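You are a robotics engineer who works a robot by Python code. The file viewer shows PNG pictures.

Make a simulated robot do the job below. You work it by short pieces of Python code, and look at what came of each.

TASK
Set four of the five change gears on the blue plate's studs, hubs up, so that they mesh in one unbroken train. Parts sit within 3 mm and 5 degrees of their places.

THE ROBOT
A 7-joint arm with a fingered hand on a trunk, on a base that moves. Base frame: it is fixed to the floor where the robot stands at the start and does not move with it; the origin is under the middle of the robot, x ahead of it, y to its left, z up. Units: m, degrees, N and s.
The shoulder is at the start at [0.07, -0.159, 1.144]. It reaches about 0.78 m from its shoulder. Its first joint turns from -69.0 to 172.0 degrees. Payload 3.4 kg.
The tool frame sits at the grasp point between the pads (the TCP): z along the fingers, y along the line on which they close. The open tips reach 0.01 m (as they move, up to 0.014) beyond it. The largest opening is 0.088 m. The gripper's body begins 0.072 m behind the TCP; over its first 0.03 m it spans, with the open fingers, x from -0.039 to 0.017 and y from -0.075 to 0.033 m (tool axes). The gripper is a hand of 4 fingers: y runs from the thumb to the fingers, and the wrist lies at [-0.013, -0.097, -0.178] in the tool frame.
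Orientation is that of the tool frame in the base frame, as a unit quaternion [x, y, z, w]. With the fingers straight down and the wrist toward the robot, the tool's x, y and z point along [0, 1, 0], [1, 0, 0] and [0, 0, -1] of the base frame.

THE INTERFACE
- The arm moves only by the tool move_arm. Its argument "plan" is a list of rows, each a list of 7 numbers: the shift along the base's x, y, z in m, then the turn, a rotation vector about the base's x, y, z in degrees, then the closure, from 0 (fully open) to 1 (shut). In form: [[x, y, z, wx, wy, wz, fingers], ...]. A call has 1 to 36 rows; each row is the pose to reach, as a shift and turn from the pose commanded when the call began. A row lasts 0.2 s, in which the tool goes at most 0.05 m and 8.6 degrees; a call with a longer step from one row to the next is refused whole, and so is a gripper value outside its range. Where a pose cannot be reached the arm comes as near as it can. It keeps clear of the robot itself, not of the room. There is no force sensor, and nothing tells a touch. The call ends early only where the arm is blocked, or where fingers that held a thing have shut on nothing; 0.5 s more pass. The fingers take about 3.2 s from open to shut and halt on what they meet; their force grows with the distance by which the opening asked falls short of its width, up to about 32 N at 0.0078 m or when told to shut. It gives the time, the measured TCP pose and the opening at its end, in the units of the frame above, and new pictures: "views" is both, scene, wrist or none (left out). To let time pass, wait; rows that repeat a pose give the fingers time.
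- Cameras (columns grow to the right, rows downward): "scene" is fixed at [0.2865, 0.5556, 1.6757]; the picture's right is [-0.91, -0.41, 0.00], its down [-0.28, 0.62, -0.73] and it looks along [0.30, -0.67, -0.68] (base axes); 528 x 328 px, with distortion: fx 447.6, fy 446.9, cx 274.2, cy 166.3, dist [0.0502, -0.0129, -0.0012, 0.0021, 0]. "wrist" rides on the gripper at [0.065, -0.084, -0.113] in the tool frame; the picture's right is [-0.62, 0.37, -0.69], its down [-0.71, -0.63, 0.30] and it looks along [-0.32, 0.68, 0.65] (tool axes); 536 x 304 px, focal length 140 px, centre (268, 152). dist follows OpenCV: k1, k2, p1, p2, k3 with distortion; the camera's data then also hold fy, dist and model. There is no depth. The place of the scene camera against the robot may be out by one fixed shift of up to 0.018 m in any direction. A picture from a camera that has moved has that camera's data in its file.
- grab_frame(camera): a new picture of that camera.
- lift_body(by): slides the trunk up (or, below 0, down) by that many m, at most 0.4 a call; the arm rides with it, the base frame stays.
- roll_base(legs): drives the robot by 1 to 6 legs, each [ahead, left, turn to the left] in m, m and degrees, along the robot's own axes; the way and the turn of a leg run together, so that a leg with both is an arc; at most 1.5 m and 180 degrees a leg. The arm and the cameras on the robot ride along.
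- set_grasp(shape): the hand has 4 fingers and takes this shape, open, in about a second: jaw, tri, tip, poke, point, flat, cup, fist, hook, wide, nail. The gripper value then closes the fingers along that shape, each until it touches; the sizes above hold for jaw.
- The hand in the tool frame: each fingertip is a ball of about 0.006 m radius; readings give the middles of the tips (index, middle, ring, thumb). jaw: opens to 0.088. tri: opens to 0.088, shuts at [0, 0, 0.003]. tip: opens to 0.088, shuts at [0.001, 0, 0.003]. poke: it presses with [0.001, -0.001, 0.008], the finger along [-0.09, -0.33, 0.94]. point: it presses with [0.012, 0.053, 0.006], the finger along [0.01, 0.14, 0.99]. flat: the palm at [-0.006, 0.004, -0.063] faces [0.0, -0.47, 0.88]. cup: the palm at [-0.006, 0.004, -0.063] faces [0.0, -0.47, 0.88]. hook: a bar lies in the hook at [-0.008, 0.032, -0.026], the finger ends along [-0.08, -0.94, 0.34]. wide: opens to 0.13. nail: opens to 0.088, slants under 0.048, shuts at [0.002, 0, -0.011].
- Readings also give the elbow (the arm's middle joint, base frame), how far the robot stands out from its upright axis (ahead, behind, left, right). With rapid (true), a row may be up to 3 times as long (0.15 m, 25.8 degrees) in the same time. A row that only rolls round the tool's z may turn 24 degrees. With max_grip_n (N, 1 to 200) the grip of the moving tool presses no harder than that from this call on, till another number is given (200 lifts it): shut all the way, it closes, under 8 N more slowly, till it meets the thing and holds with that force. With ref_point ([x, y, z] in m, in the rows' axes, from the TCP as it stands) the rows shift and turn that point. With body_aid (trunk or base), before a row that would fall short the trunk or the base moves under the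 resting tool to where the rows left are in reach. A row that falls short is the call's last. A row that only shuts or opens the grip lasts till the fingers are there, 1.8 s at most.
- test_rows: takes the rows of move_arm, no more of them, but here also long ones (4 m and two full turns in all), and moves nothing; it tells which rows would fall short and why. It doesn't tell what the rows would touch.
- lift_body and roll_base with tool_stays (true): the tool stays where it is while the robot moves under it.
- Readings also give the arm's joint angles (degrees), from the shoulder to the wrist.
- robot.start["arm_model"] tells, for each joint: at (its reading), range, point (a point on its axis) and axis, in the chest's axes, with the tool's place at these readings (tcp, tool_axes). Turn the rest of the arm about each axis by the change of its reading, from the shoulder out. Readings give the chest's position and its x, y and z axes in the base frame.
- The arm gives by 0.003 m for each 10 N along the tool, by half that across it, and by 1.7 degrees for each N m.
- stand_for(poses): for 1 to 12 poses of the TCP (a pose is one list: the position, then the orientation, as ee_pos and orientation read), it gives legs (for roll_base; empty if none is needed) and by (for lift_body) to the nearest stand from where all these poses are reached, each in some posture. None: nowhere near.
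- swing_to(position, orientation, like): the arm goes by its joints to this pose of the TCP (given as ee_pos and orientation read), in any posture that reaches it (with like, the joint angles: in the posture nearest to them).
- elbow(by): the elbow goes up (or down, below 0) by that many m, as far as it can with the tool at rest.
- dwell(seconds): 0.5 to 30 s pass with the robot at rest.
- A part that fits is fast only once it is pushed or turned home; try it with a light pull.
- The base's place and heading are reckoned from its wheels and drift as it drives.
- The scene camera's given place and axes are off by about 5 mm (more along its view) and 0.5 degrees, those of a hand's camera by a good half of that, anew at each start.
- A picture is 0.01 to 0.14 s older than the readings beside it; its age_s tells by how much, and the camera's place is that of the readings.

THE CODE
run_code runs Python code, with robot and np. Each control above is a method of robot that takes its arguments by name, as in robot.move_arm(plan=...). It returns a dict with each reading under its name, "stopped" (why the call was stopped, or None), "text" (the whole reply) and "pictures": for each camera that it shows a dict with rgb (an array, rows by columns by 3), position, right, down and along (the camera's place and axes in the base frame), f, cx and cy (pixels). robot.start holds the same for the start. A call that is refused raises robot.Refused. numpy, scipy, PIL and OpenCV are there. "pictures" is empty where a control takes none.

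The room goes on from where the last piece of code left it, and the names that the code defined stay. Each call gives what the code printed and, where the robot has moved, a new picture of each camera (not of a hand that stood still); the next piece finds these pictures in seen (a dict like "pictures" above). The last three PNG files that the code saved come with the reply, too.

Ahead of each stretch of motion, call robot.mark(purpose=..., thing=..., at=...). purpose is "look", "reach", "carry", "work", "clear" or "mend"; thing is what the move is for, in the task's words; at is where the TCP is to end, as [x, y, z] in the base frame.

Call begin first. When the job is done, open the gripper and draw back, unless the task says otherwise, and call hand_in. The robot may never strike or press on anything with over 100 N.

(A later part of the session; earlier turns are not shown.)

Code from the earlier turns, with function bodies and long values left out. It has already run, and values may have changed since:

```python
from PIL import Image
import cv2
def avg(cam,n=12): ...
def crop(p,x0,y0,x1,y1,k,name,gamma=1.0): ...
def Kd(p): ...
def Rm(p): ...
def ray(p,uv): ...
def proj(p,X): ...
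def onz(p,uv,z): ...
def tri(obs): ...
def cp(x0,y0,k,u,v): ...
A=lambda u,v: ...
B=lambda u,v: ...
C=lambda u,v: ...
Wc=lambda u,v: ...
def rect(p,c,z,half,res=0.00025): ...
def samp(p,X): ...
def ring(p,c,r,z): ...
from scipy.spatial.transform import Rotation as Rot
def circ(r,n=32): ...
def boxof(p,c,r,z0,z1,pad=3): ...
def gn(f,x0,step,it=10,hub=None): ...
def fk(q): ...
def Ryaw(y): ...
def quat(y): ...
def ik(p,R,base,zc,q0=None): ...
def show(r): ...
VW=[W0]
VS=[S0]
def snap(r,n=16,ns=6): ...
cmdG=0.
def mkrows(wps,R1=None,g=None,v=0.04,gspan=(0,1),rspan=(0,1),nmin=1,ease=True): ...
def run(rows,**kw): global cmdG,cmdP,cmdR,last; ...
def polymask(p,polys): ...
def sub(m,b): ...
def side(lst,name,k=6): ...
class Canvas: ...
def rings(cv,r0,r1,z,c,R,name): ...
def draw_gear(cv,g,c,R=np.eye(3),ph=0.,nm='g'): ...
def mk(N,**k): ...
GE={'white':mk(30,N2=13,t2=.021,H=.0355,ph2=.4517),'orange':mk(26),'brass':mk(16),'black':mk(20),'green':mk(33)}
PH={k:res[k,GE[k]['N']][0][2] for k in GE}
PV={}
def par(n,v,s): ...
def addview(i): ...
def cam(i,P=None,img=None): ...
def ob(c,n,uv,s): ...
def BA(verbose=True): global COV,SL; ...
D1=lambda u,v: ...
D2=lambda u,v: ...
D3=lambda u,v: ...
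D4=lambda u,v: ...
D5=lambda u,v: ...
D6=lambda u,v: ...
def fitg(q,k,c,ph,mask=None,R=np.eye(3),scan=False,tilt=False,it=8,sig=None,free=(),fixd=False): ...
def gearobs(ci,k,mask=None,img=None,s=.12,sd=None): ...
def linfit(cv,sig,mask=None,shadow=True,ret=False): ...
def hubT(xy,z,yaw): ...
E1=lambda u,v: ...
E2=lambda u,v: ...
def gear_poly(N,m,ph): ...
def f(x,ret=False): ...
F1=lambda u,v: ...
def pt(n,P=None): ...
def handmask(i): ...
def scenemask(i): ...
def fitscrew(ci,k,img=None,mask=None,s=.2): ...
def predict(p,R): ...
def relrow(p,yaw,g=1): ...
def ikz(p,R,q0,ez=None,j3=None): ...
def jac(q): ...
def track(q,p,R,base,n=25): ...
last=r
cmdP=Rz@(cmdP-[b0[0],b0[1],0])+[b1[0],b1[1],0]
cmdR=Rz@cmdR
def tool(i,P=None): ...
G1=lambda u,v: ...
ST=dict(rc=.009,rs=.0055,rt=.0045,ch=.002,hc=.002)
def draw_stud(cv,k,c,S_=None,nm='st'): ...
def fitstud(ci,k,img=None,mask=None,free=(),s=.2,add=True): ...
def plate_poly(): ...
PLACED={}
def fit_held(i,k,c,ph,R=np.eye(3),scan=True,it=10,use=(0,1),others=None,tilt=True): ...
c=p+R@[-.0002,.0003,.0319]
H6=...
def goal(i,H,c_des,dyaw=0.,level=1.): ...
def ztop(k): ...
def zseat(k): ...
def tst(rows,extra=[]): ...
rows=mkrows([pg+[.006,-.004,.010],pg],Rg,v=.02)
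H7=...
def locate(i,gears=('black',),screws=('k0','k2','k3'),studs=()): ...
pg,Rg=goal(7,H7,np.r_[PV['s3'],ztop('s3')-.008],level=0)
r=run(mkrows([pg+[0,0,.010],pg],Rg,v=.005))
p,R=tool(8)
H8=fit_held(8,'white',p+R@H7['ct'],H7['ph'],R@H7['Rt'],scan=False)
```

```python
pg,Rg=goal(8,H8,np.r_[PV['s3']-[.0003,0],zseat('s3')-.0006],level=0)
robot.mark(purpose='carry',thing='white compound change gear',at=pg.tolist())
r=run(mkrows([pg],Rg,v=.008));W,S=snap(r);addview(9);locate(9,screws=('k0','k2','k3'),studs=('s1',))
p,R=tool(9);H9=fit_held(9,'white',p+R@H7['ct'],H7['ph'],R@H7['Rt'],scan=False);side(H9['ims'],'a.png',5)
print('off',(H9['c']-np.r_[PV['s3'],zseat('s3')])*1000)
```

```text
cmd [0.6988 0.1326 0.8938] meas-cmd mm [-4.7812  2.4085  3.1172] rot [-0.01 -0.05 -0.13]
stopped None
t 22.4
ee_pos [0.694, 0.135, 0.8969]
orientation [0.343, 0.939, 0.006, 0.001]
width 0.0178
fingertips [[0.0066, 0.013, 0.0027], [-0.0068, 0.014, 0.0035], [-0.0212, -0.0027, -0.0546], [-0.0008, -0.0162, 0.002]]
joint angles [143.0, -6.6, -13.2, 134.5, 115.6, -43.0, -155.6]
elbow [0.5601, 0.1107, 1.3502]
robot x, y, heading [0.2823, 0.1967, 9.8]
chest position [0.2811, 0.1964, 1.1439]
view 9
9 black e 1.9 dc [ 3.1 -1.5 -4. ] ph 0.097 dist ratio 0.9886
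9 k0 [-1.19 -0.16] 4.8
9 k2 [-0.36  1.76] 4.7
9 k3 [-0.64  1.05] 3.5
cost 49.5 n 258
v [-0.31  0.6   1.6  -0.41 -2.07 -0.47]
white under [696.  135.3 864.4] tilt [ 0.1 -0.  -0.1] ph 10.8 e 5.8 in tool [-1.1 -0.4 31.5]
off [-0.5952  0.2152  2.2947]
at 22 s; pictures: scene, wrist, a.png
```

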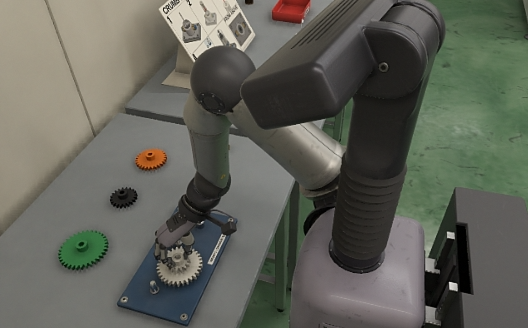

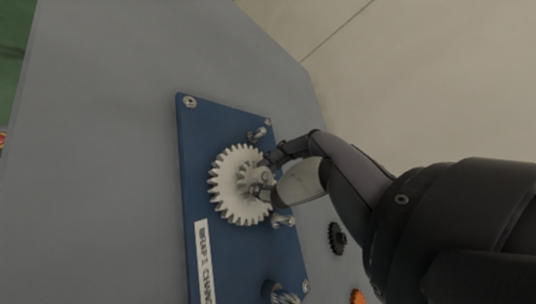

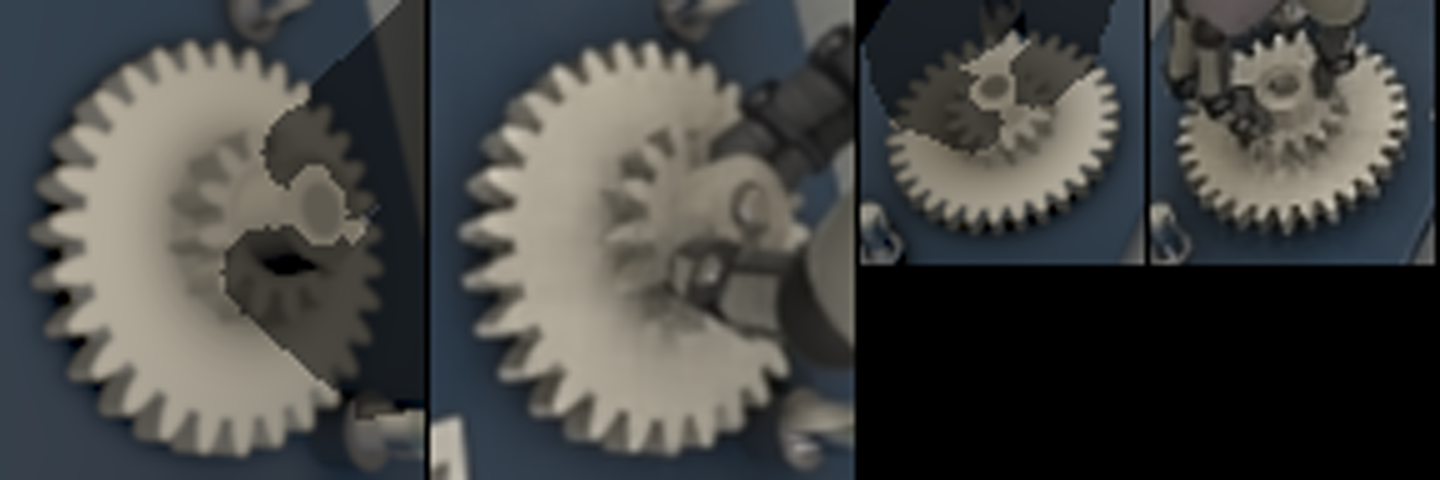

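```python
ST['hc']=.004
def zseat(k): return PV['zt'][0]+PV['zp'][0]+.004+(.012 if k in('s1','s2') else 0)
def w2c(p):
    b=PV['b1'];Rb=Rot.from_rotvec(b[3:]).as_matrix();c0=np.array([.72,.1,.92]);return Rb.T@(np.array(p)-b[:3]-c0)+c0
def chain(*segs):
    # segs: (wps,R,g,kw); one row list, all relative to the present command
    global cmdP,cmdR,cmdG
    sv=(cmdP.copy(),cmdR.copy(),cmdG);out=[]
    for wps,R,g,kw in segs:
        rows=mkrows(wps,R,g,**kw)
        for r_ in rows: out.append(np.r_[cmdP+r_[:3]-sv[0],(Rot.from_rotvec(r_[3:6],degrees=True)*Rot.from_matrix(cmdR@sv[1].T)).as_rotvec(degrees=True),r_[6]])
        cmdP=cmdP+rows[-1,:3];cmdR=Rot.from_rotvec(rows[-1,3:6],degrees=True).as_matrix()@cmdR;cmdG=rows[-1,6]
    cmdP,cmdR,cmdG=sv;return np.array(out)
YB=22
tgB=w2c(hubT(PV['brass'],PV['zt'][0]+.0202,YB))
robot.mark(purpose='clear',thing='white compound change gear',at=(cmdP+[0,0,.04]).tolist())
r=run([[0,0,0,0,0,0,.52]])
rows=mkrows([cmdP+[0,0,.035],[.725,.06,.965],[.80,-.2,.94],tgB+[0,0,.035]],Ryaw(YB),.5,v=.045,rspan=(.1,.95))
if tst(rows,[rows[-1]+[0,0,-.035,0,0,0,0]]):
    robot.mark(purpose='reach',thing='brass change gear',at=tgB.tolist())
    r=run(rows);W,S=snap(r);addview(10);locate(10,gears=('brass','black','orange','green'),screws=('k0','k1'))
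    p,R=tool(10);print('hub top in tool',R.T@(pt(('brass','bore'))-p)*1000)
    crop(S,110,195,245,328,8,'a.png')
```

```text
cmd [0.6988 0.1326 0.8938] meas-cmd mm [-2.0812  2.5085  1.0172] rot [ 0.07  0.16 -0.13]
stopped None
t 24.1
ee_pos [0.6967, 0.1351, 0.8948]
orientation [0.343, 0.939, 0.006, -0.001]
width 0.0427
fingertips [[0.0061, 0.0276, 0.0041], [-0.0064, 0.0279, 0.0039], [-0.021, -0.0066, -0.0469], [0.0004, -0.0279, 0.0028]]
joint angles [142.5, -6.6, -13.1, 134.5, 116.0, -43.1, -156.0]
elbow [0.5613, 0.1115, 1.348]
robot x, y, heading [0.2823, 0.1968, 9.8]
chest position [0.2813, 0.1962, 1.1436]
15 every row is in reach
cmd [ 0.8234 -0.2598  0.9033] meas-cmd mm [-2.9118  1.9478  1.1096] rot [ 0.    0.41 -0.24]
stopped None
t 27.9
ee_pos [0.8205, -0.2579, 0.9044]
orientation [0.561, 0.828, -0.002, -0.003]
width 0.0434
fingertips [[0.0075, 0.0286, 0.0042], [-0.0075, 0.0273, 0.0036], [-0.021, -0.0066, -0.0469], [0.0003, -0.0283, 0.0032]]
joint angles [121.3, 36.7, -44.7, 66.7, 73.1, -56.9, -108.0]
elbow [0.5938, -0.0936, 1.2372]
robot x, y, heading [0.2823, 0.1968, 9.8]
chest position [0.2814, 0.1954, 1.1439]
view 10
10 brass e 4.6 dc [-0.9 -0.3 -0.3] ph 0.291 dist ratio 1.0011
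10 black e 2.6 dc [ 0.4  1.9 -0.6] ph 0.107 dist ratio 0.9953
10 orange e 3.2 dc [-1.8 -0.1  1.2] ph 0.107 dist ratio 1.0066
cost 51.3 n 273
v [ 0.24  0.02 -0.32 -0.3   1.11 -0.66]
hub top in tool [ 0.5    -0.6492 30.6503]
at 28 s; pictures: scene, wrist, a.png
```

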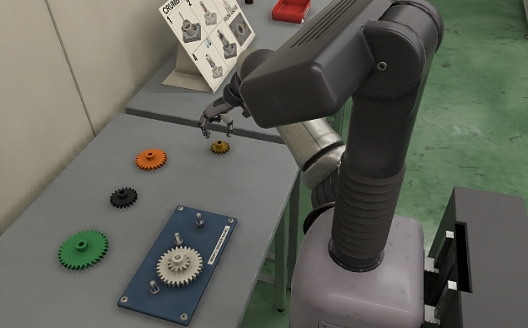

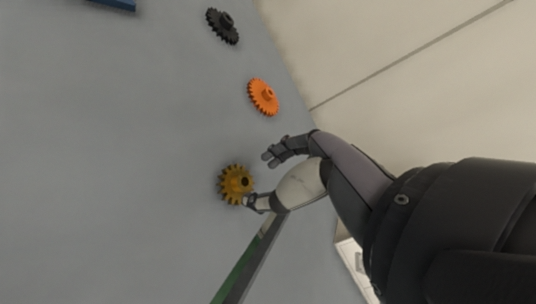

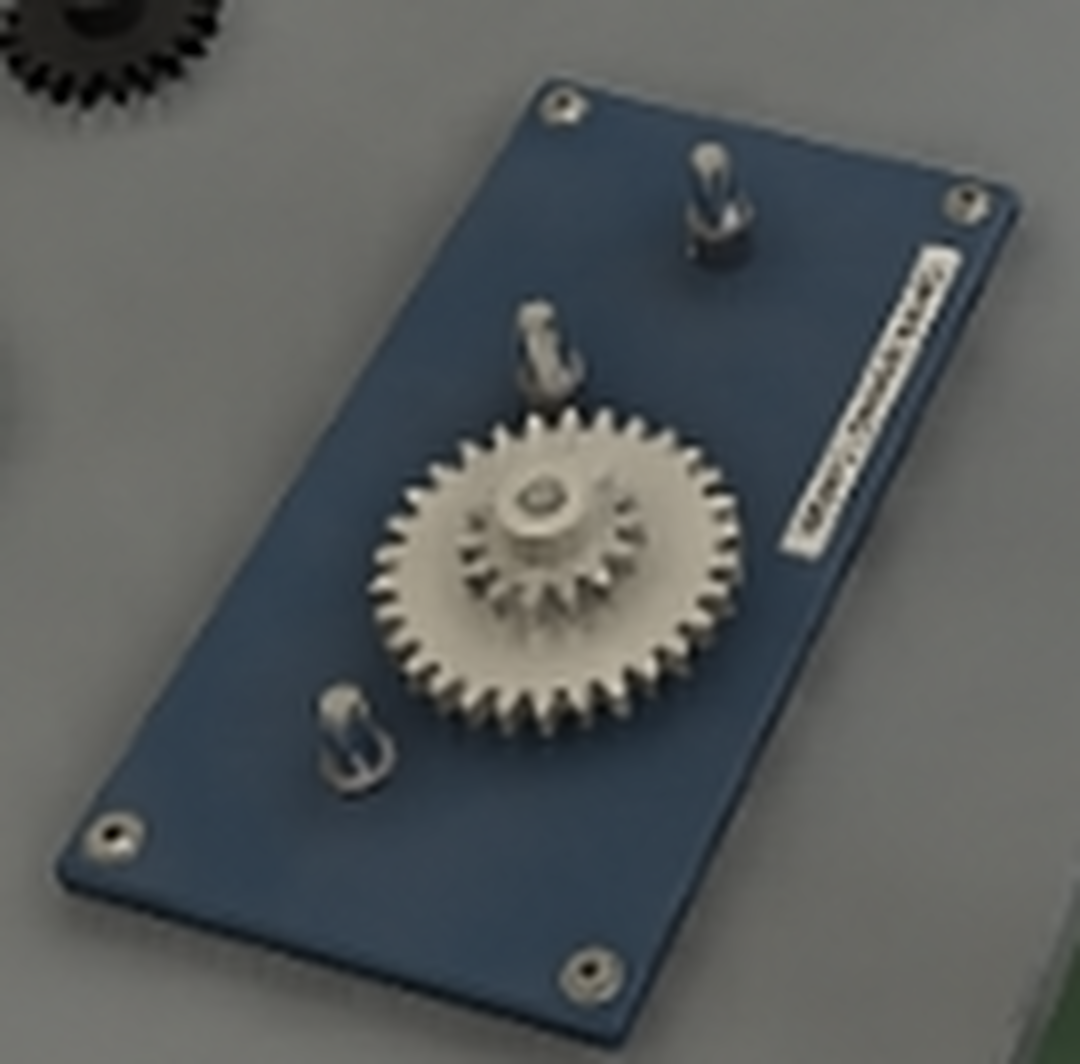

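```python
def newview(r):
    global W,S
    W,S=snap(r);i=len(VW)-1;addview(i);return i
def pick(k,name,gears,screws=()):
    i=len(VW)-1;p,R=tool(i);pg=cmdP+(pt((k,'bore'))-R@[-.0002,.0003,-.0041]-p)
    robot.mark(purpose='reach',thing=name,at=pg.tolist())
    r=run(mkrows([pg+[0,0,.015],pg],g=.54,v=.014));i=newview(r)
    o=fitg(cam(i),k,np.r_[PV[k],PV['zt']],PH[k],handmask(i),fixd=True);p,R=tool(i)
    h=R.T@(o['c']+[0,0,.024]-p)*1000;print('hub top in tool',h,o['e'],o['ph'],PH[k])
    uv=proj(cam(i),pt((k,'bore')));dark=VW[i]['rgb'][int(round(uv[1])),int(round(uv[0]))];print('bore colour',dark)
    side(o['ims'],'a.png',6)
    if np.abs(h-[-.2,.3,-4.1]).max()>1.8 or dark[1:].max()>55 or abs(o['ph']-PH[k])>.03: print('NOT closing');return None
    r=run([[0,0,0,0,0,0,1]],max_grip_n=14);i=newview(r)
    locate(i,gears=gears,screws=screws)
    H=fit_held(i,k,np.r_[PV[k],PV['zt']],PH[k],use=(0,),tilt=False);side(H['ims'],'b.png',6);return H
HB=pick('brass','brass change gear',('black','orange'))
```

```text
cmd [ 0.8222 -0.2595  0.8685] meas-cmd mm [-3.4372  2.448  -0.2413] rot [ 0.1   0.35 -0.24]
stopped None
t 29.2
ee_pos [0.8188, -0.2571, 0.8683]
orientation [0.561, 0.828, -0.001, -0.003]
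width 0.041
fingertips [[0.0068, 0.0258, 0.0039], [-0.0075, 0.0273, 0.0036], [-0.021, -0.0066, -0.0469], [-0.0005, -0.026, 0.0036]]
joint angles [116.6, 39.6, -39.8, 64.7, 74.0, -54.4, -110.5]
elbow [0.5976, -0.1032, 1.2158]
robot x, y, heading [0.2823, 0.1968, 9.8]
chest position [0.2813, 0.1954, 1.1439]
view 11
hub top in tool [-0.8124  0.2351 -3.9597] 4.277397385361359 0.27374971760939787 0.28949812491113264
bore colour [22.3125 13.6875  2.3125]
cmd [ 0.8222 -0.2595  0.8685] meas-cmd mm [-2.7372  3.648  -0.0413] rot [ 0.1   0.35 -0.24]
stopped None
t 30.3
ee_pos [0.8195, -0.2559, 0.8685]
orientation [0.561, 0.828, -0.001, -0.003]
width 0.0298
fingertips [[0.006, 0.0184, 0.0034], [-0.0064, 0.0219, 0.0029], [-0.0209, -0.0058, -0.0492], [-0.0001, -0.0199, 0.0024]]
joint angles [116.7, 39.5, -39.9, 64.6, 74.0, -54.4, -110.4]
elbow [0.5946, -0.1047, 1.2128]
robot x, y, heading [0.2823, 0.1968, 9.8]
chest position [0.281, 0.1957, 1.1439]
view 12
12 black e 2.6 dc [ 0.2  1.3 -0.9] ph 0.109 dist ratio 0.9964
12 orange e 3.5 dc [-1.3 -0.   0.2] ph 0.109 dist ratio 1.0041
cost 52.0 n 283
v [ 0.27 -0.05  0.08  0.56 -0.11 -0.86]
brass under [ 819.3 -258.3  846.8] tilt [0. 0. 0.] ph 15.5 e 3.6 in tool [-1.  -0.9 22.1]
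at 30 s; pictures: scene, wrist, a.png, b.png
```

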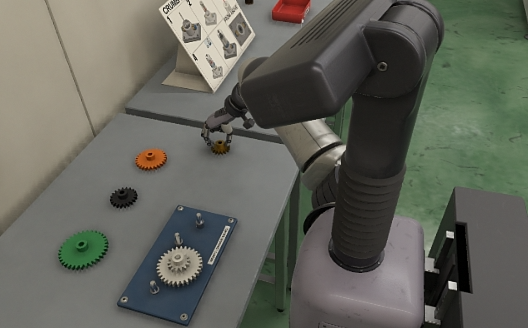

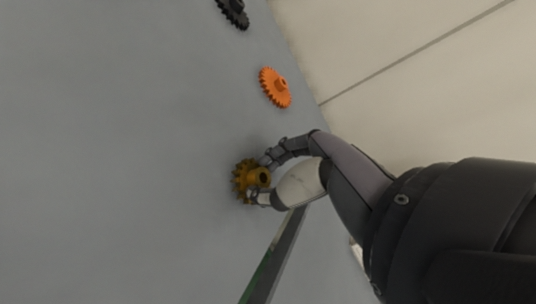

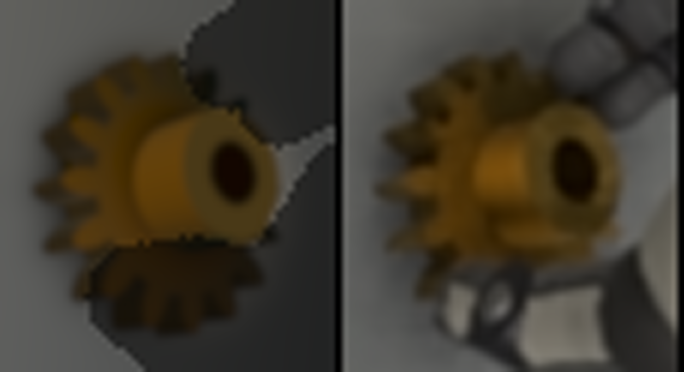

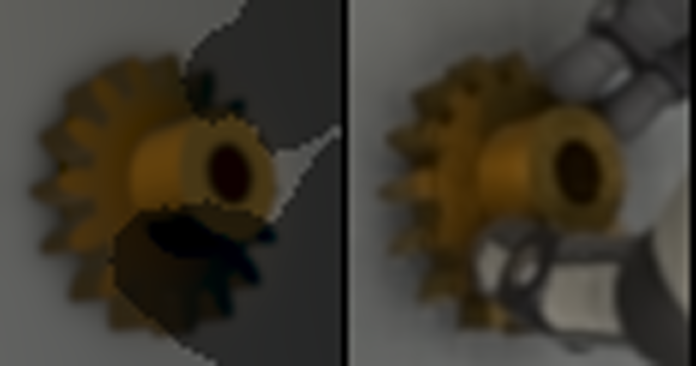

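```python
print(last['text'])
w=avg('wrist',16);s_=avg('scene',6)
side([VW[11]['rgb'][135:220,225:300],VW[12]['rgb'][135:220,225:300],w['rgb'][135:220,225:300],VW[5]['rgb'][135:220,225:300]],'a.png',5)
side([VS[11]['rgb'][110:165,195:245],VS[12]['rgb'][110:165,195:245],s_['rgb'][110:165,195:245]],'b.png',10)
```

```text
t: 30.3
ee_pos: [0.8195, -0.2559, 0.8685]
orientation: [0.561, 0.828, -0.001, -0.003]
width: 0.0298
shape: tri
fingertips: [[0.006, 0.0184, 0.0034], [-0.0064, 0.0219, 0.0029], [-0.0209, -0.0058, -0.0492], [-0.0001, -0.0199, 0.0024]]
joint angles: [116.7, 39.5, -39.9, 64.6, 74.0, -54.4, -110.4]
elbow: [0.5946, -0.1047, 1.2128]
joints allow a turn about the tool's z of: [160.0, -30.0]
trunk travel left (down, up): [-0.766, 0.074]
robot x, y, heading: [0.2823, 0.1968, 9.8]
stands out: [0.507, 0.245, 0.253, 0.62]
chest position: [0.281, 0.1957, 1.1439]
chest axes: [[0.9853, 0.171, -0.0003], [-0.171, 0.9853, 0.0016], [0.0006, -0.0015, 1.0]]
at 30 s; pictures: a.png, b.png
```

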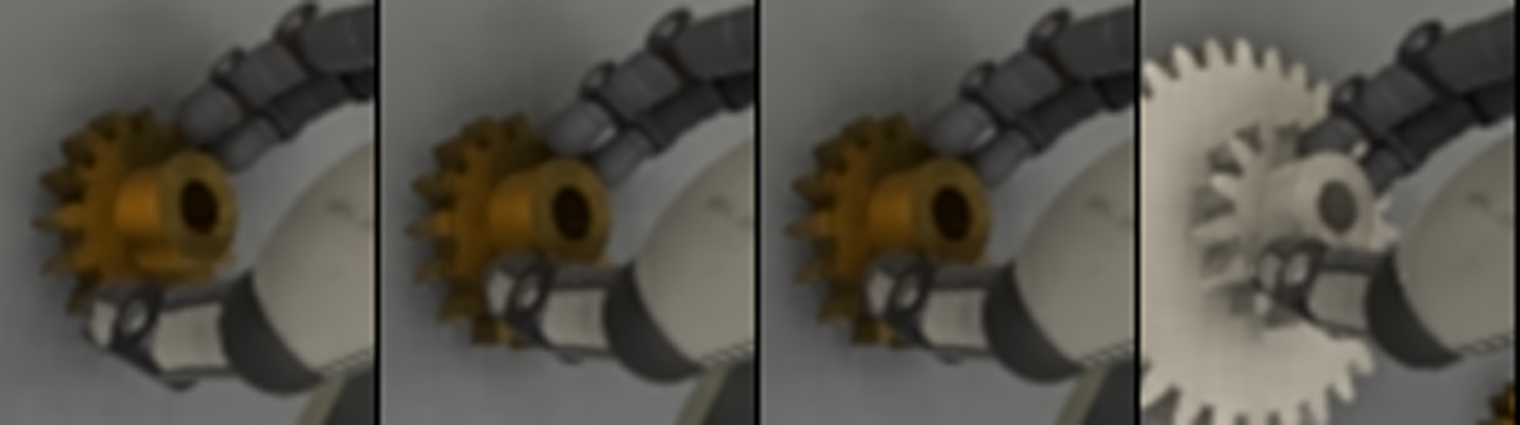

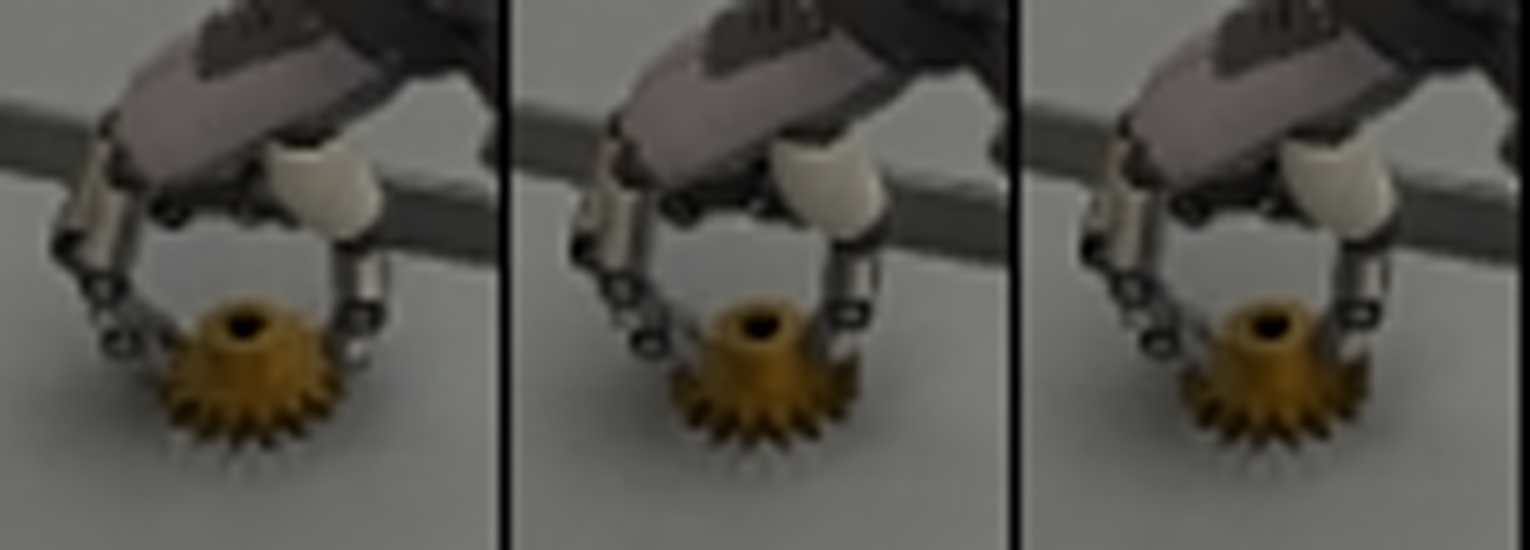

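```python
robot.mark(purpose='mend',thing='brass change gear, grip not yet on its hub',at=(cmdP+[0,0,.002]).tolist())
r=run([[0,0,.002,0,0,0,1]]*3);i=newview(r)
side([VW[12]['rgb'][135:220,225:300],W['rgb'][135:220,225:300],VW[5]['rgb'][135:220,225:300]],'a.png',5)
side([VS[12]['rgb'][110:165,195:245],S['rgb'][110:165,195:245]],'b.png',10)
```

```text
cmd [ 0.8222 -0.2595  0.8705] meas-cmd mm [-2.5372  2.148   0.1587] rot [ 0.1   0.35 -0.24]
stopped None
t 31.5
ee_pos [0.8197, -0.2574, 0.8707]
orientation [0.561, 0.828, -0.001, -0.003]
width 0.0228
fingertips [[0.0067, 0.016, 0.0021], [-0.0068, 0.0164, 0.0019], [-0.0209, -0.0034, -0.0544], [0.0004, -0.0147, 0.0018]]
joint angles [117.0, 39.5, -40.1, 64.9, 73.9, -54.4, -110.4]
elbow [0.5952, -0.1032, 1.2187]
robot x, y, heading [0.2823, 0.1968, 9.8]
chest position [0.2815, 0.1953, 1.1439]
view 13
at 32 s; pictures: scene, wrist, a.png, b.png
```

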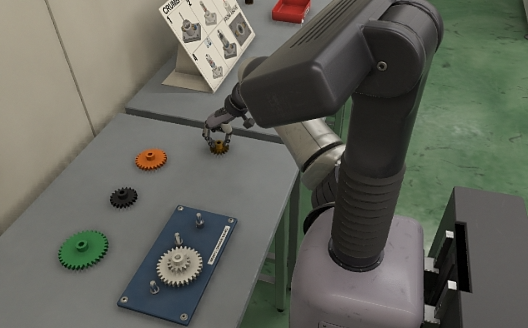

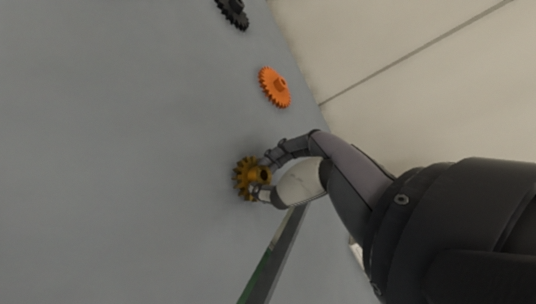

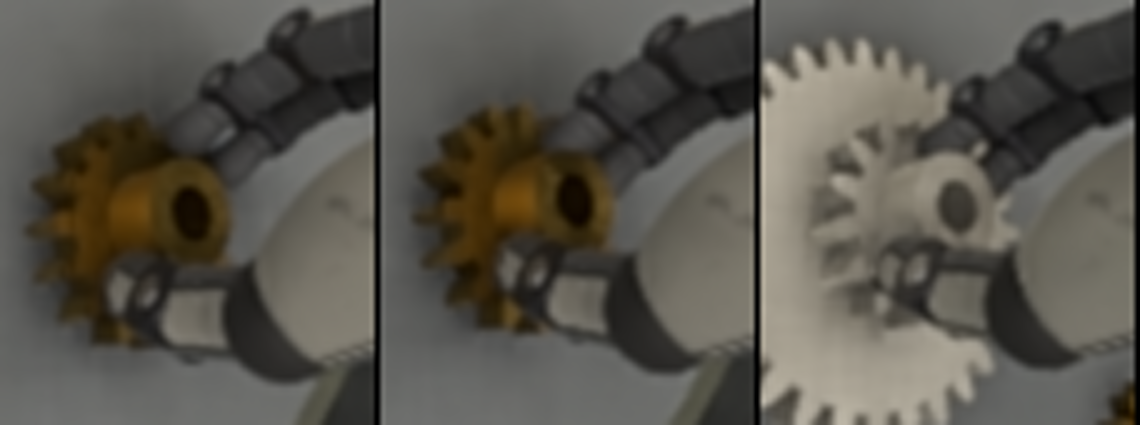

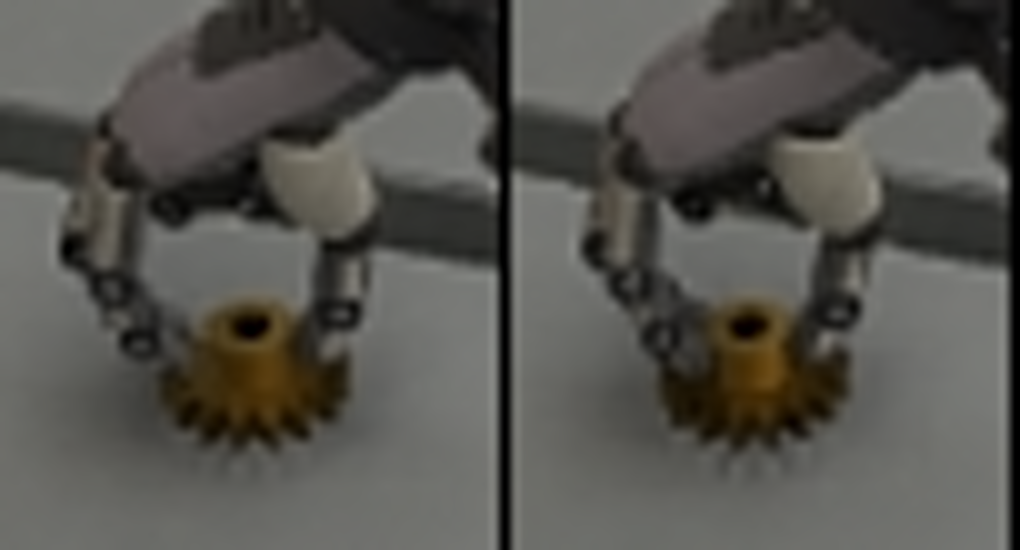

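```python
def fit_placed(k,s_,ph,views,scan=True,fit2=False,free_xy=True,held=None,tilt=False,freez=False):
    import copy
    g=dict(GE[k]);c=np.r_[PV[s_],zseat(s_)];zp=PV['zt'][0]+PV['zp'][0];pp=plate_poly();V=[]
    for q,m in views:
        box=boxof(q,c,g['m']*(g['N']/2+1)+.002,c[2],c[2]+.018,pad=3)
        cv=Canvas(q,box,ss=6);cv.flat(pp,zp-.001,np.zeros(3),np.eye(3),cv.lab(plT=1));mm=np.ones(q['rgb'].shape[:2],bool) if m is None else m.copy();mm=sub(mm,box)
        occ=Canvas(q,box,ss=6)
        for t_ in ('s1','s2','s3','s4'):
            X=np.r_[PV[t_],zp]
            if t_!=s_ and np.dot(X-q['position'],q['along'])>.06: draw_stud(cv,t_,X)
        for kk,(cc,pp_) in PLACED.items():
            if kk!=k and np.dot(cc-q['position'],q['along'])>.08: draw_gear(occ if cc[2]>c[2]+.005 else cv,GE[kk],cc,ph=pp_,nm=kk)
        if held: draw_gear(occ,GE[held[0]],held[1]['c'],held[1]['R'],held[1]['ph'])
        mm&=occ.basis(.8)[...,0]>.97;V.append((cv,mm,.58 if q['f']<200 else .3))
    def f(x,ret=False):
        o=[];g['ph2']=x[3] if fit2 else GE[k].get('ph2');c_=c+[x[1],x[2],x[6]];R_=Rot.from_rotvec([x[4],x[5],0]).as_matrix()
        for b,m,sig in V:
            cv=copy.copy(b);cv.L=b.L.copy();cv.names=dict(b.names);cv.lut=list(b.lut);draw_gear(cv,g,c_,R_,ph=x[0])
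            cv.prism(circ(.0052),g['H'],g['H']+.002,c+[x[1],x[2],0],np.eye(3),'tip',xy1=circ(.004));o.append(linfit(cv,sig,m,ret=ret))
        return o if ret else np.concatenate(o)
    x=np.r_[ph,0,0,g.get('ph2',0),0,0,0]
    if scan:
        phs=ph+np.arange(-4,4)/8*2*np.pi/g['N'];x[0]=phs[np.argmin([np.mean(f(np.r_[p_,x[1:]])**2) for p_ in phs])]
    if fit2:
        phs=x[3]+np.arange(-6,6)/12*2*np.pi/13;es=[np.mean(f(np.r_[x[:3],p_,x[4:]])**2) for p_ in phs];x[3]=phs[np.argmin(es)];print(np.round(es,1))
    idx=[0]+([1,2] if free_xy else [])+([3] if fit2 else [])+([4,5] if tilt else [])+([6] if freez else []);st=np.array([.25/g['N'],3e-4,3e-4,.025,.012,.012,3e-4])
    def ff(y): z=x.copy();z[idx]=y;return f(z)
    x[idx],e=gn(ff,x[idx],st[idx],8,hub=8)
    print(k,'on',s_,'ph',round(np.degrees(x[0]),2),'dxy',(x[1:3]*1000).round(2),'dz',round(x[6]*1000,2),'tilt',np.degrees(x[4:6]).round(1),'ph2',round(x[3],3),'e',round(e,1))
    return dict(c=c+[x[1],x[2],x[6]],ph=x[0],ph2=x[3],ims=[a for b in f(x,True) for a in b])
def mesh_err(cA,NA,phA,cB,NB,phB):
    th_=np.arctan2(cB[1]-cA[1],cB[0]-cA[0]);a=(th_-phA)*NA/(2*np.pi);des=th_+np.pi-(.5-a)*2*np.pi/NB;P_=2*np.pi/NB
    return np.degrees((des-phB+P_/2)%P_-P_/2)
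print(GE['white']['ph2'])
ow=fit_placed('white','s3',H9['ph'],[(cam('S',img=VS[13]),None)],fit2=True);PLACED['white']=(ow['c'],ow['ph']);side(ow['ims'],'a.png',8)
locate(13,gears=('black','orange'),screws=())
HB=fit_held(13,'brass',np.r_[PV['brass'],PV['zt']],PH['brass'],tilt=False);side(HB['ims'],'b.png',6)
d=mesh_err(PV['s3'],30,ow['ph'],PV['s4'],16,HB['ph']);print([YB+d+22.5*n for n in (0,1,2)])
```

```text
0.23238276311524977
[102.1 102.4 102.3 101.7  98.5  94.7  91.1  90.5  93.5  97.6 100.5 101.8]
white on s3 ph 10.5 dxy [-0.02 -0.08] dz 0.0 tilt [0. 0.] ph2 0.253 e 6.6
13 black e 2.6 dc [0.5 1.6 0.3] ph 0.107 dist ratio 0.9964
13 orange e 3.2 dc [-0.6  0.7  1. ] ph 0.11 dist ratio 1.0024
cost 53.4 n 293
v [-0.01 -0.45 -0.42 -0.17  0.84 -0.84]
brass under [ 822.5 -257.1  847.5] tilt [0. 0. 0.] ph 16.5 e 3.6 in tool [-0.6  3.  22.8]
[np.float64(32.41799393636724), np.float64(54.91799393636724), np.float64(77.41799393636724)]
at 32 s; pictures: a.png, b.png
```

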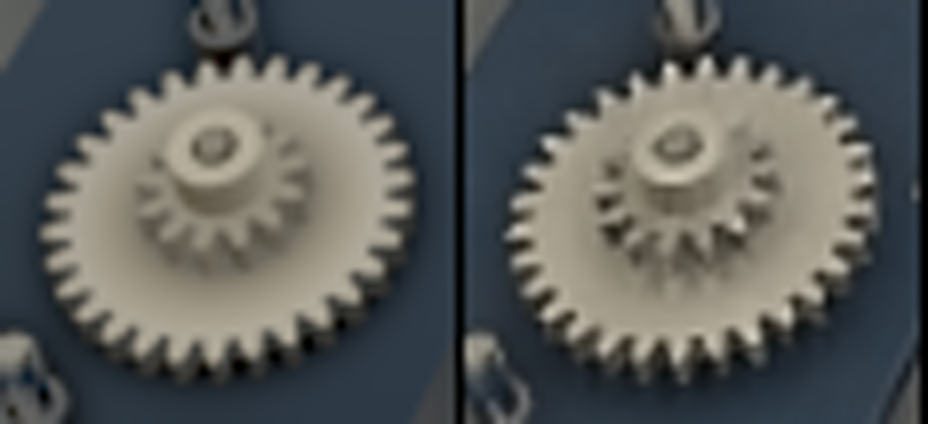

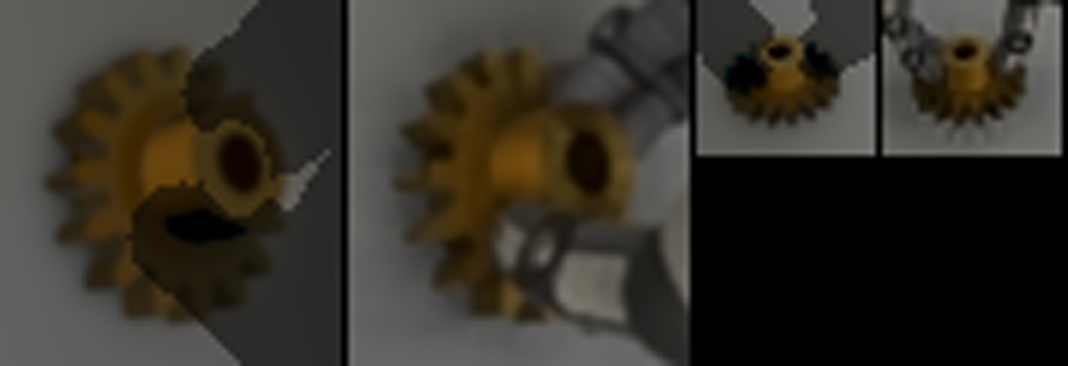

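```python
pg,Rg=goal(13,HB,np.r_[PV['s4'],ztop('s4')+.006],dyaw=d+22.5,level=0)
rows=mkrows([cmdP+[0,0,.03],[.80,-.16,.95],[.745,.10,.962],pg+[.002,-.008,.02],pg],Rg,v=.04,rspan=(.08,.9))
if tst(rows,[rows[-1]+[0,0,-.034,0,0,0,0]]):
    robot.mark(purpose='carry',thing='brass change gear',at=(pg-[0,0,.032]).tolist())
    r=run(rows);i=newview(r);locate(i,gears=('black',),screws=('k0','k2','k3'),studs=('s2',))
    p,R=tool(i);H=fit_held(i,'brass',p+R@HB['ct'],HB['ph']+np.radians(d+22.5),R@HB['Rt']);H=fit_held(i,'brass',H['c'],H['ph'],H['R'],scan=False);side(H['ims'],'a.png',7)
    print('off',(H['c']-pt(('s4','top')))*1000,'mesh',mesh_err(PV['s3'],30,ow['ph'],PV['s4'],16,H['ph']))
    crop(W,120,80,360,304,5,'b.png');crop(S,100,200,220,328,9,'c.png')
```

```text
19 every row is in reach
cmd [0.7158 0.1977 0.9194] meas-cmd mm [-3.1538  3.4382  1.1775] rot [-0.04  0.25  0.06]
stopped None
t 35.8
ee_pos [0.7126, 0.2011, 0.9206]
orientation [0.301, 0.954, -0.001, -0.002]
width 0.0181
fingertips [[0.0083, 0.0149, 0.0023], [-0.0072, 0.0137, 0.0032], [-0.022, -0.0034, -0.0552], [0.0009, -0.0137, 0.0026]]
joint angles [148.0, -10.0, -2.2, 128.5, 109.1, -33.9, -142.6]
elbow [0.5342, 0.129, 1.3618]
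robot x, y, heading [0.2823, 0.1968, 9.8]
chest position [0.2818, 0.1975, 1.1428]
view 14
14 black e 2.7 dc [ 3.1 -2.4 -2.3] ph 0.094 dist ratio 0.9893
14 k2 [-0.16 -0.17] 4.8
cost 54.3 n 300
v [ 0.15  0.09  0.05 -0.31 -0.65  1.82]
brass under [714.6 201.9 897.4] tilt [ 0.1  1.  33.1] ph 44.1 e 4.4 in tool [ 0.2  1.9 22.5]
brass under [714.6 201.9 897.4] tilt [ 0.   1.  33.1] ph 44.1 e 4.4 in tool [ 0.2  1.9 22.5]
off [-0.5812  0.2186  7.0481] mesh 5.378175978371819
at 36 s; pictures: scene, wrist, a.png, b.png, c.png
```

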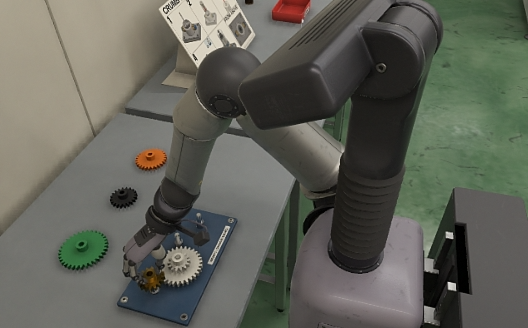

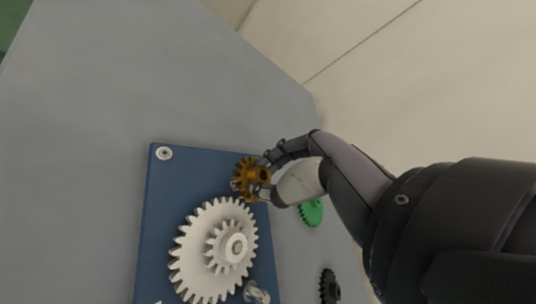

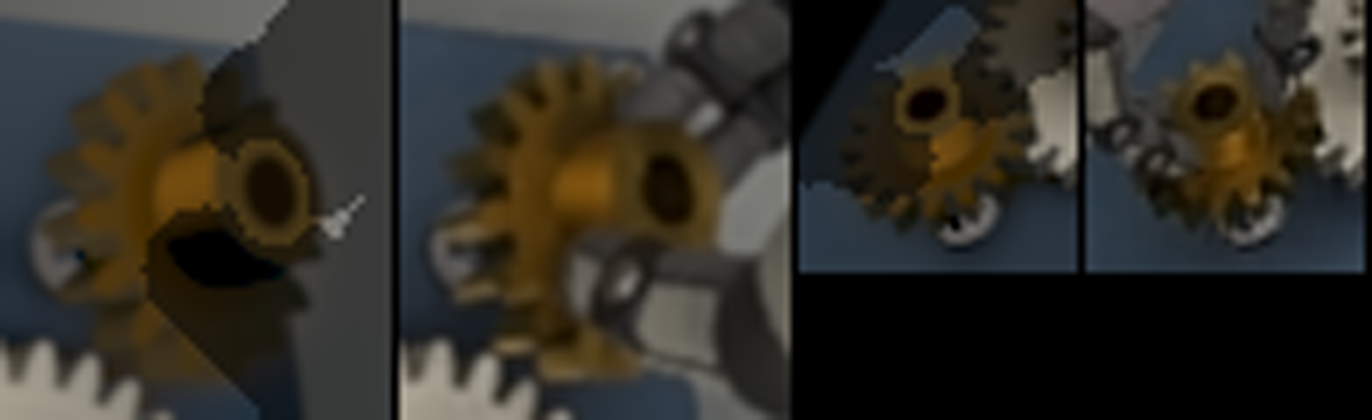

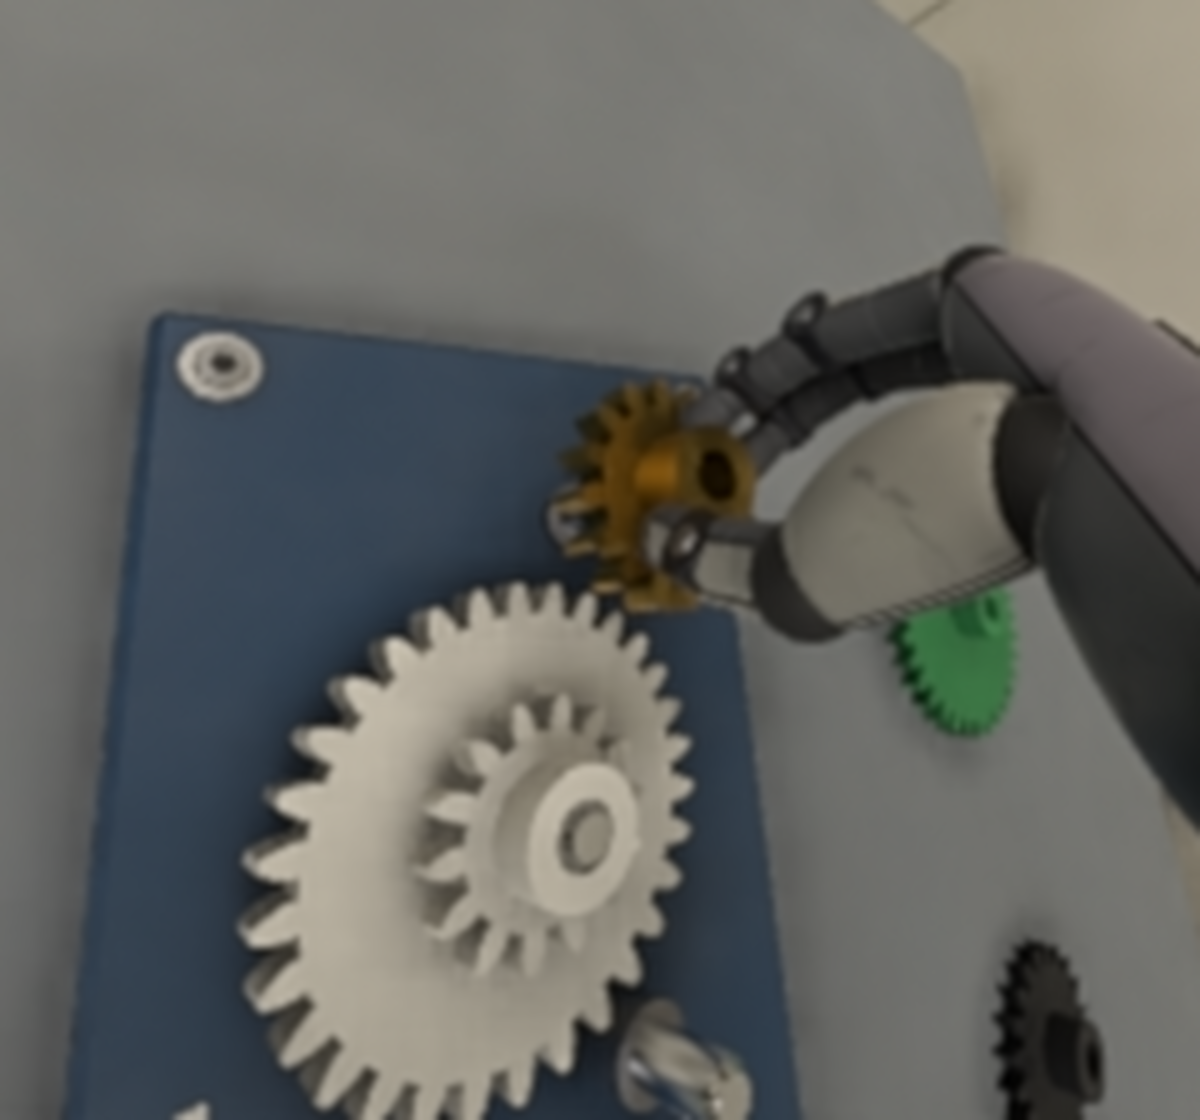

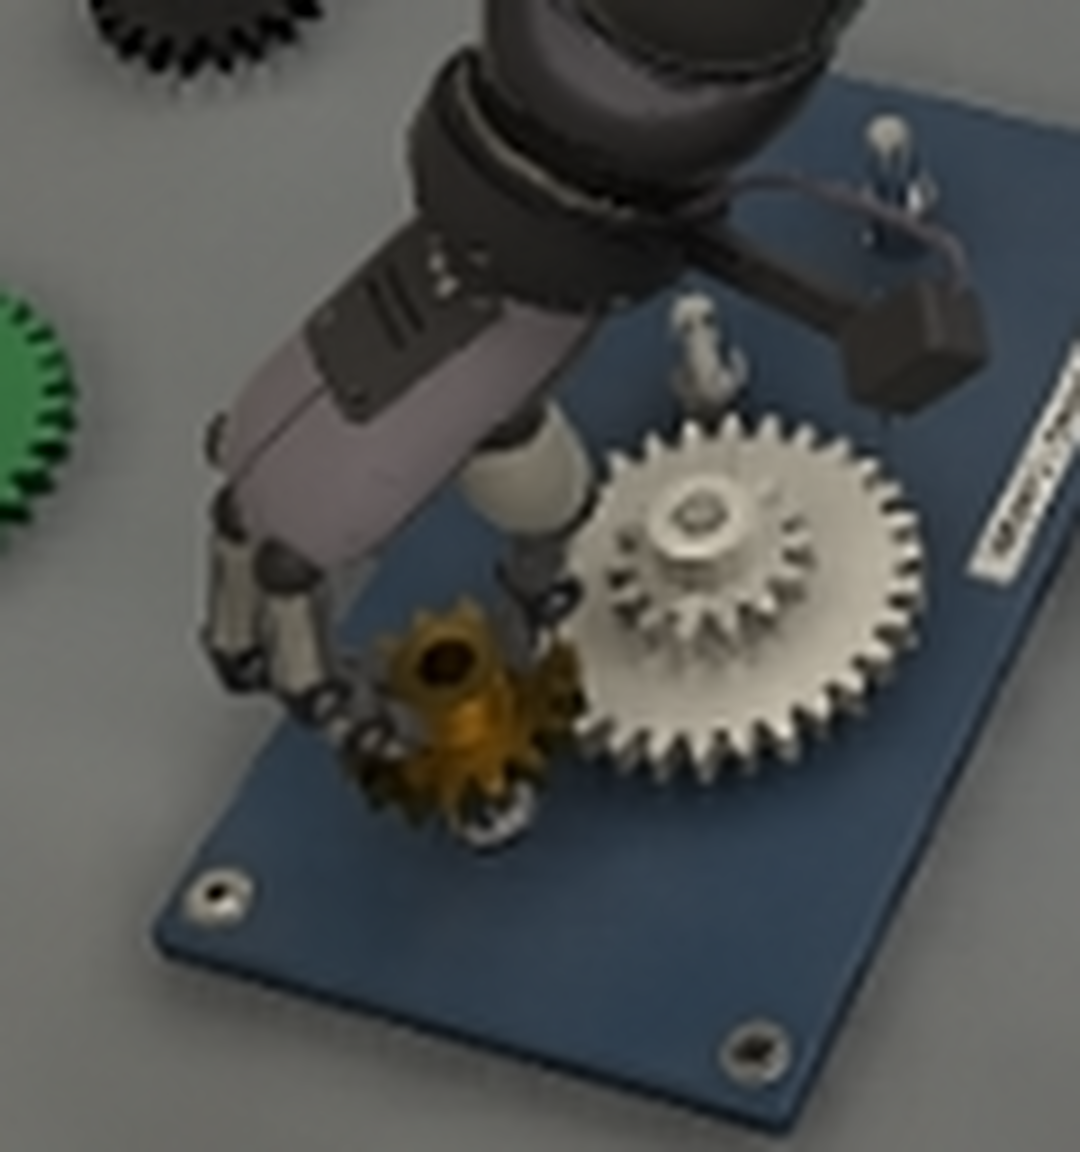

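```python
def noyaw(R): return Rot.from_rotvec(np.cross([0,0,1.],R[:,2])).as_matrix()
def overlay(q,items,box,k=14,gain=1.):
    a=cv2.resize(np.clip(q['rgb'][box[1]:box[3],box[0]:box[2]]*gain,0,255).astype(np.float32),None,fx=k,fy=k,interpolation=cv2.INTER_LANCZOS4);a=np.clip(a,0,255).astype(np.uint8).copy()
    for xy,z,c,R,col in items:
        uv=(proj(q,np.c_[xy,np.full(len(xy),z)]@R.T+c)-box[:2]+.5)*k-.5;cv2.polylines(a,[np.round(uv*8).astype(np.int32)],True,col,1,cv2.LINE_AA,3)
    return a
def gitems(k,H,col=(0,255,255)):
    g=GE[k];R=H.get('R',np.eye(3));it=[(gear_poly(g['N'],.003,H['ph']),.01,H['c'],R,col),(circ(.006),g['H'],H['c'],R,col),(circ(.012),g['H'],H['c'],R,col)]
    if g.get('N2'): it.append((gear_poly(13,.003,H['ph']+g['ph2']),.022,H['c'],R,(255,0,0)))
    return it
_pt2=pt
def pt(n,P=None):
    P=PV if P is None else P
    if n[1]=='gear': return np.r_[P[n[0]],P['zt']+P['zp']+.014+(.012 if n[0] in('s1','s2') else 0)]
    return _pt2(n,P)
i=14;gearobs(i,'green',VW[i]['mask'],s=.2)
o=fit_placed('white','s3',ow['ph'],[(cam(i),VW[i]['mask'])],scan=False,fit2=True,held=('brass',H));ob(i,('s3','gear'),proj(cam(i),o['c']+[0,0,.01]),.3)
ob(i,('s3','top'),cp(120,80,5,591,838),.4)
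BA(False);print(PV['v14']*1000)
ow=fit_placed('white','s3',ow['ph'],[(cam(i),VW[i]['mask']),(cam('S',img=VS[i]),VS[i]['mask'])],scan=False,fit2=True,held=('brass',H));PLACED['white']=(ow['c'],ow['ph'])
H14=fit_held(i,'brass',H['c'],np.radians(9.7),noyaw(H['R']),scan=False)
Hs=fit_held(i,'brass',H['c'],np.radians(9.7),noyaw(H['R']),scan=True,use=(1,),tilt=False,it=4)
print('off',(H14['c']-pt(('s4','top')))*1000,'mesh',mesh_err(PV['s3'],30,ow['ph'],PV['s4'],16,H14['ph']))
bx=np.array([224,150,276,210])
Image.fromarray(np.hstack([overlay(cam(13),[],bx,10,1.6),overlay(cam(i),[],bx,10,1.6),overlay(cam(i),gitems('brass',H14),bx,10,1.6)])).save('a.png')
Image.fromarray(overlay(cam(i),gitems('white',ow),np.array([160,190,270,304]),9)).save('b.png')
```

```text
14 green e 1.6 dc [ 0.7 -0.  -0.2] ph -0.078 dist ratio 0.998
[122.3 118.1 112.9 108.1 105.4 106.6 110.  112.5 113.9 116.3 120.2 122.9]
white on s3 ph 10.46 dxy [-0.27  0.39] dz 0.0 tilt [0. 0.] ph2 0.174 e 6.6
cost 55.0 n 309
[ 0.2081  0.0197  0.2016 -0.5501  0.3332  2.1347]
[97.  94.8 90.5 85.4 81.  79.1 81.2 85.1 88.6 91.1 93.8 96.4]
white on s3 ph 10.49 dxy [-0.05  0.12] dz 0.0 tilt [0. 0.] ph2 0.186 e 6.4
brass under [714.7 202.  897.2] tilt [-0.1  1.3  0. ] ph 10.0 e 4.4 in tool [ 0.2  2.1 22.9]
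brass under [714.8 201.8 897.2] tilt [-0.2  1.   0. ] ph 10.0 e 4.2 in tool [ 0.1  2.  22.8]
off [-0.4242  0.3436  6.8589] mesh -5.631513401094862
at 36 s; pictures: a.png, b.png
```

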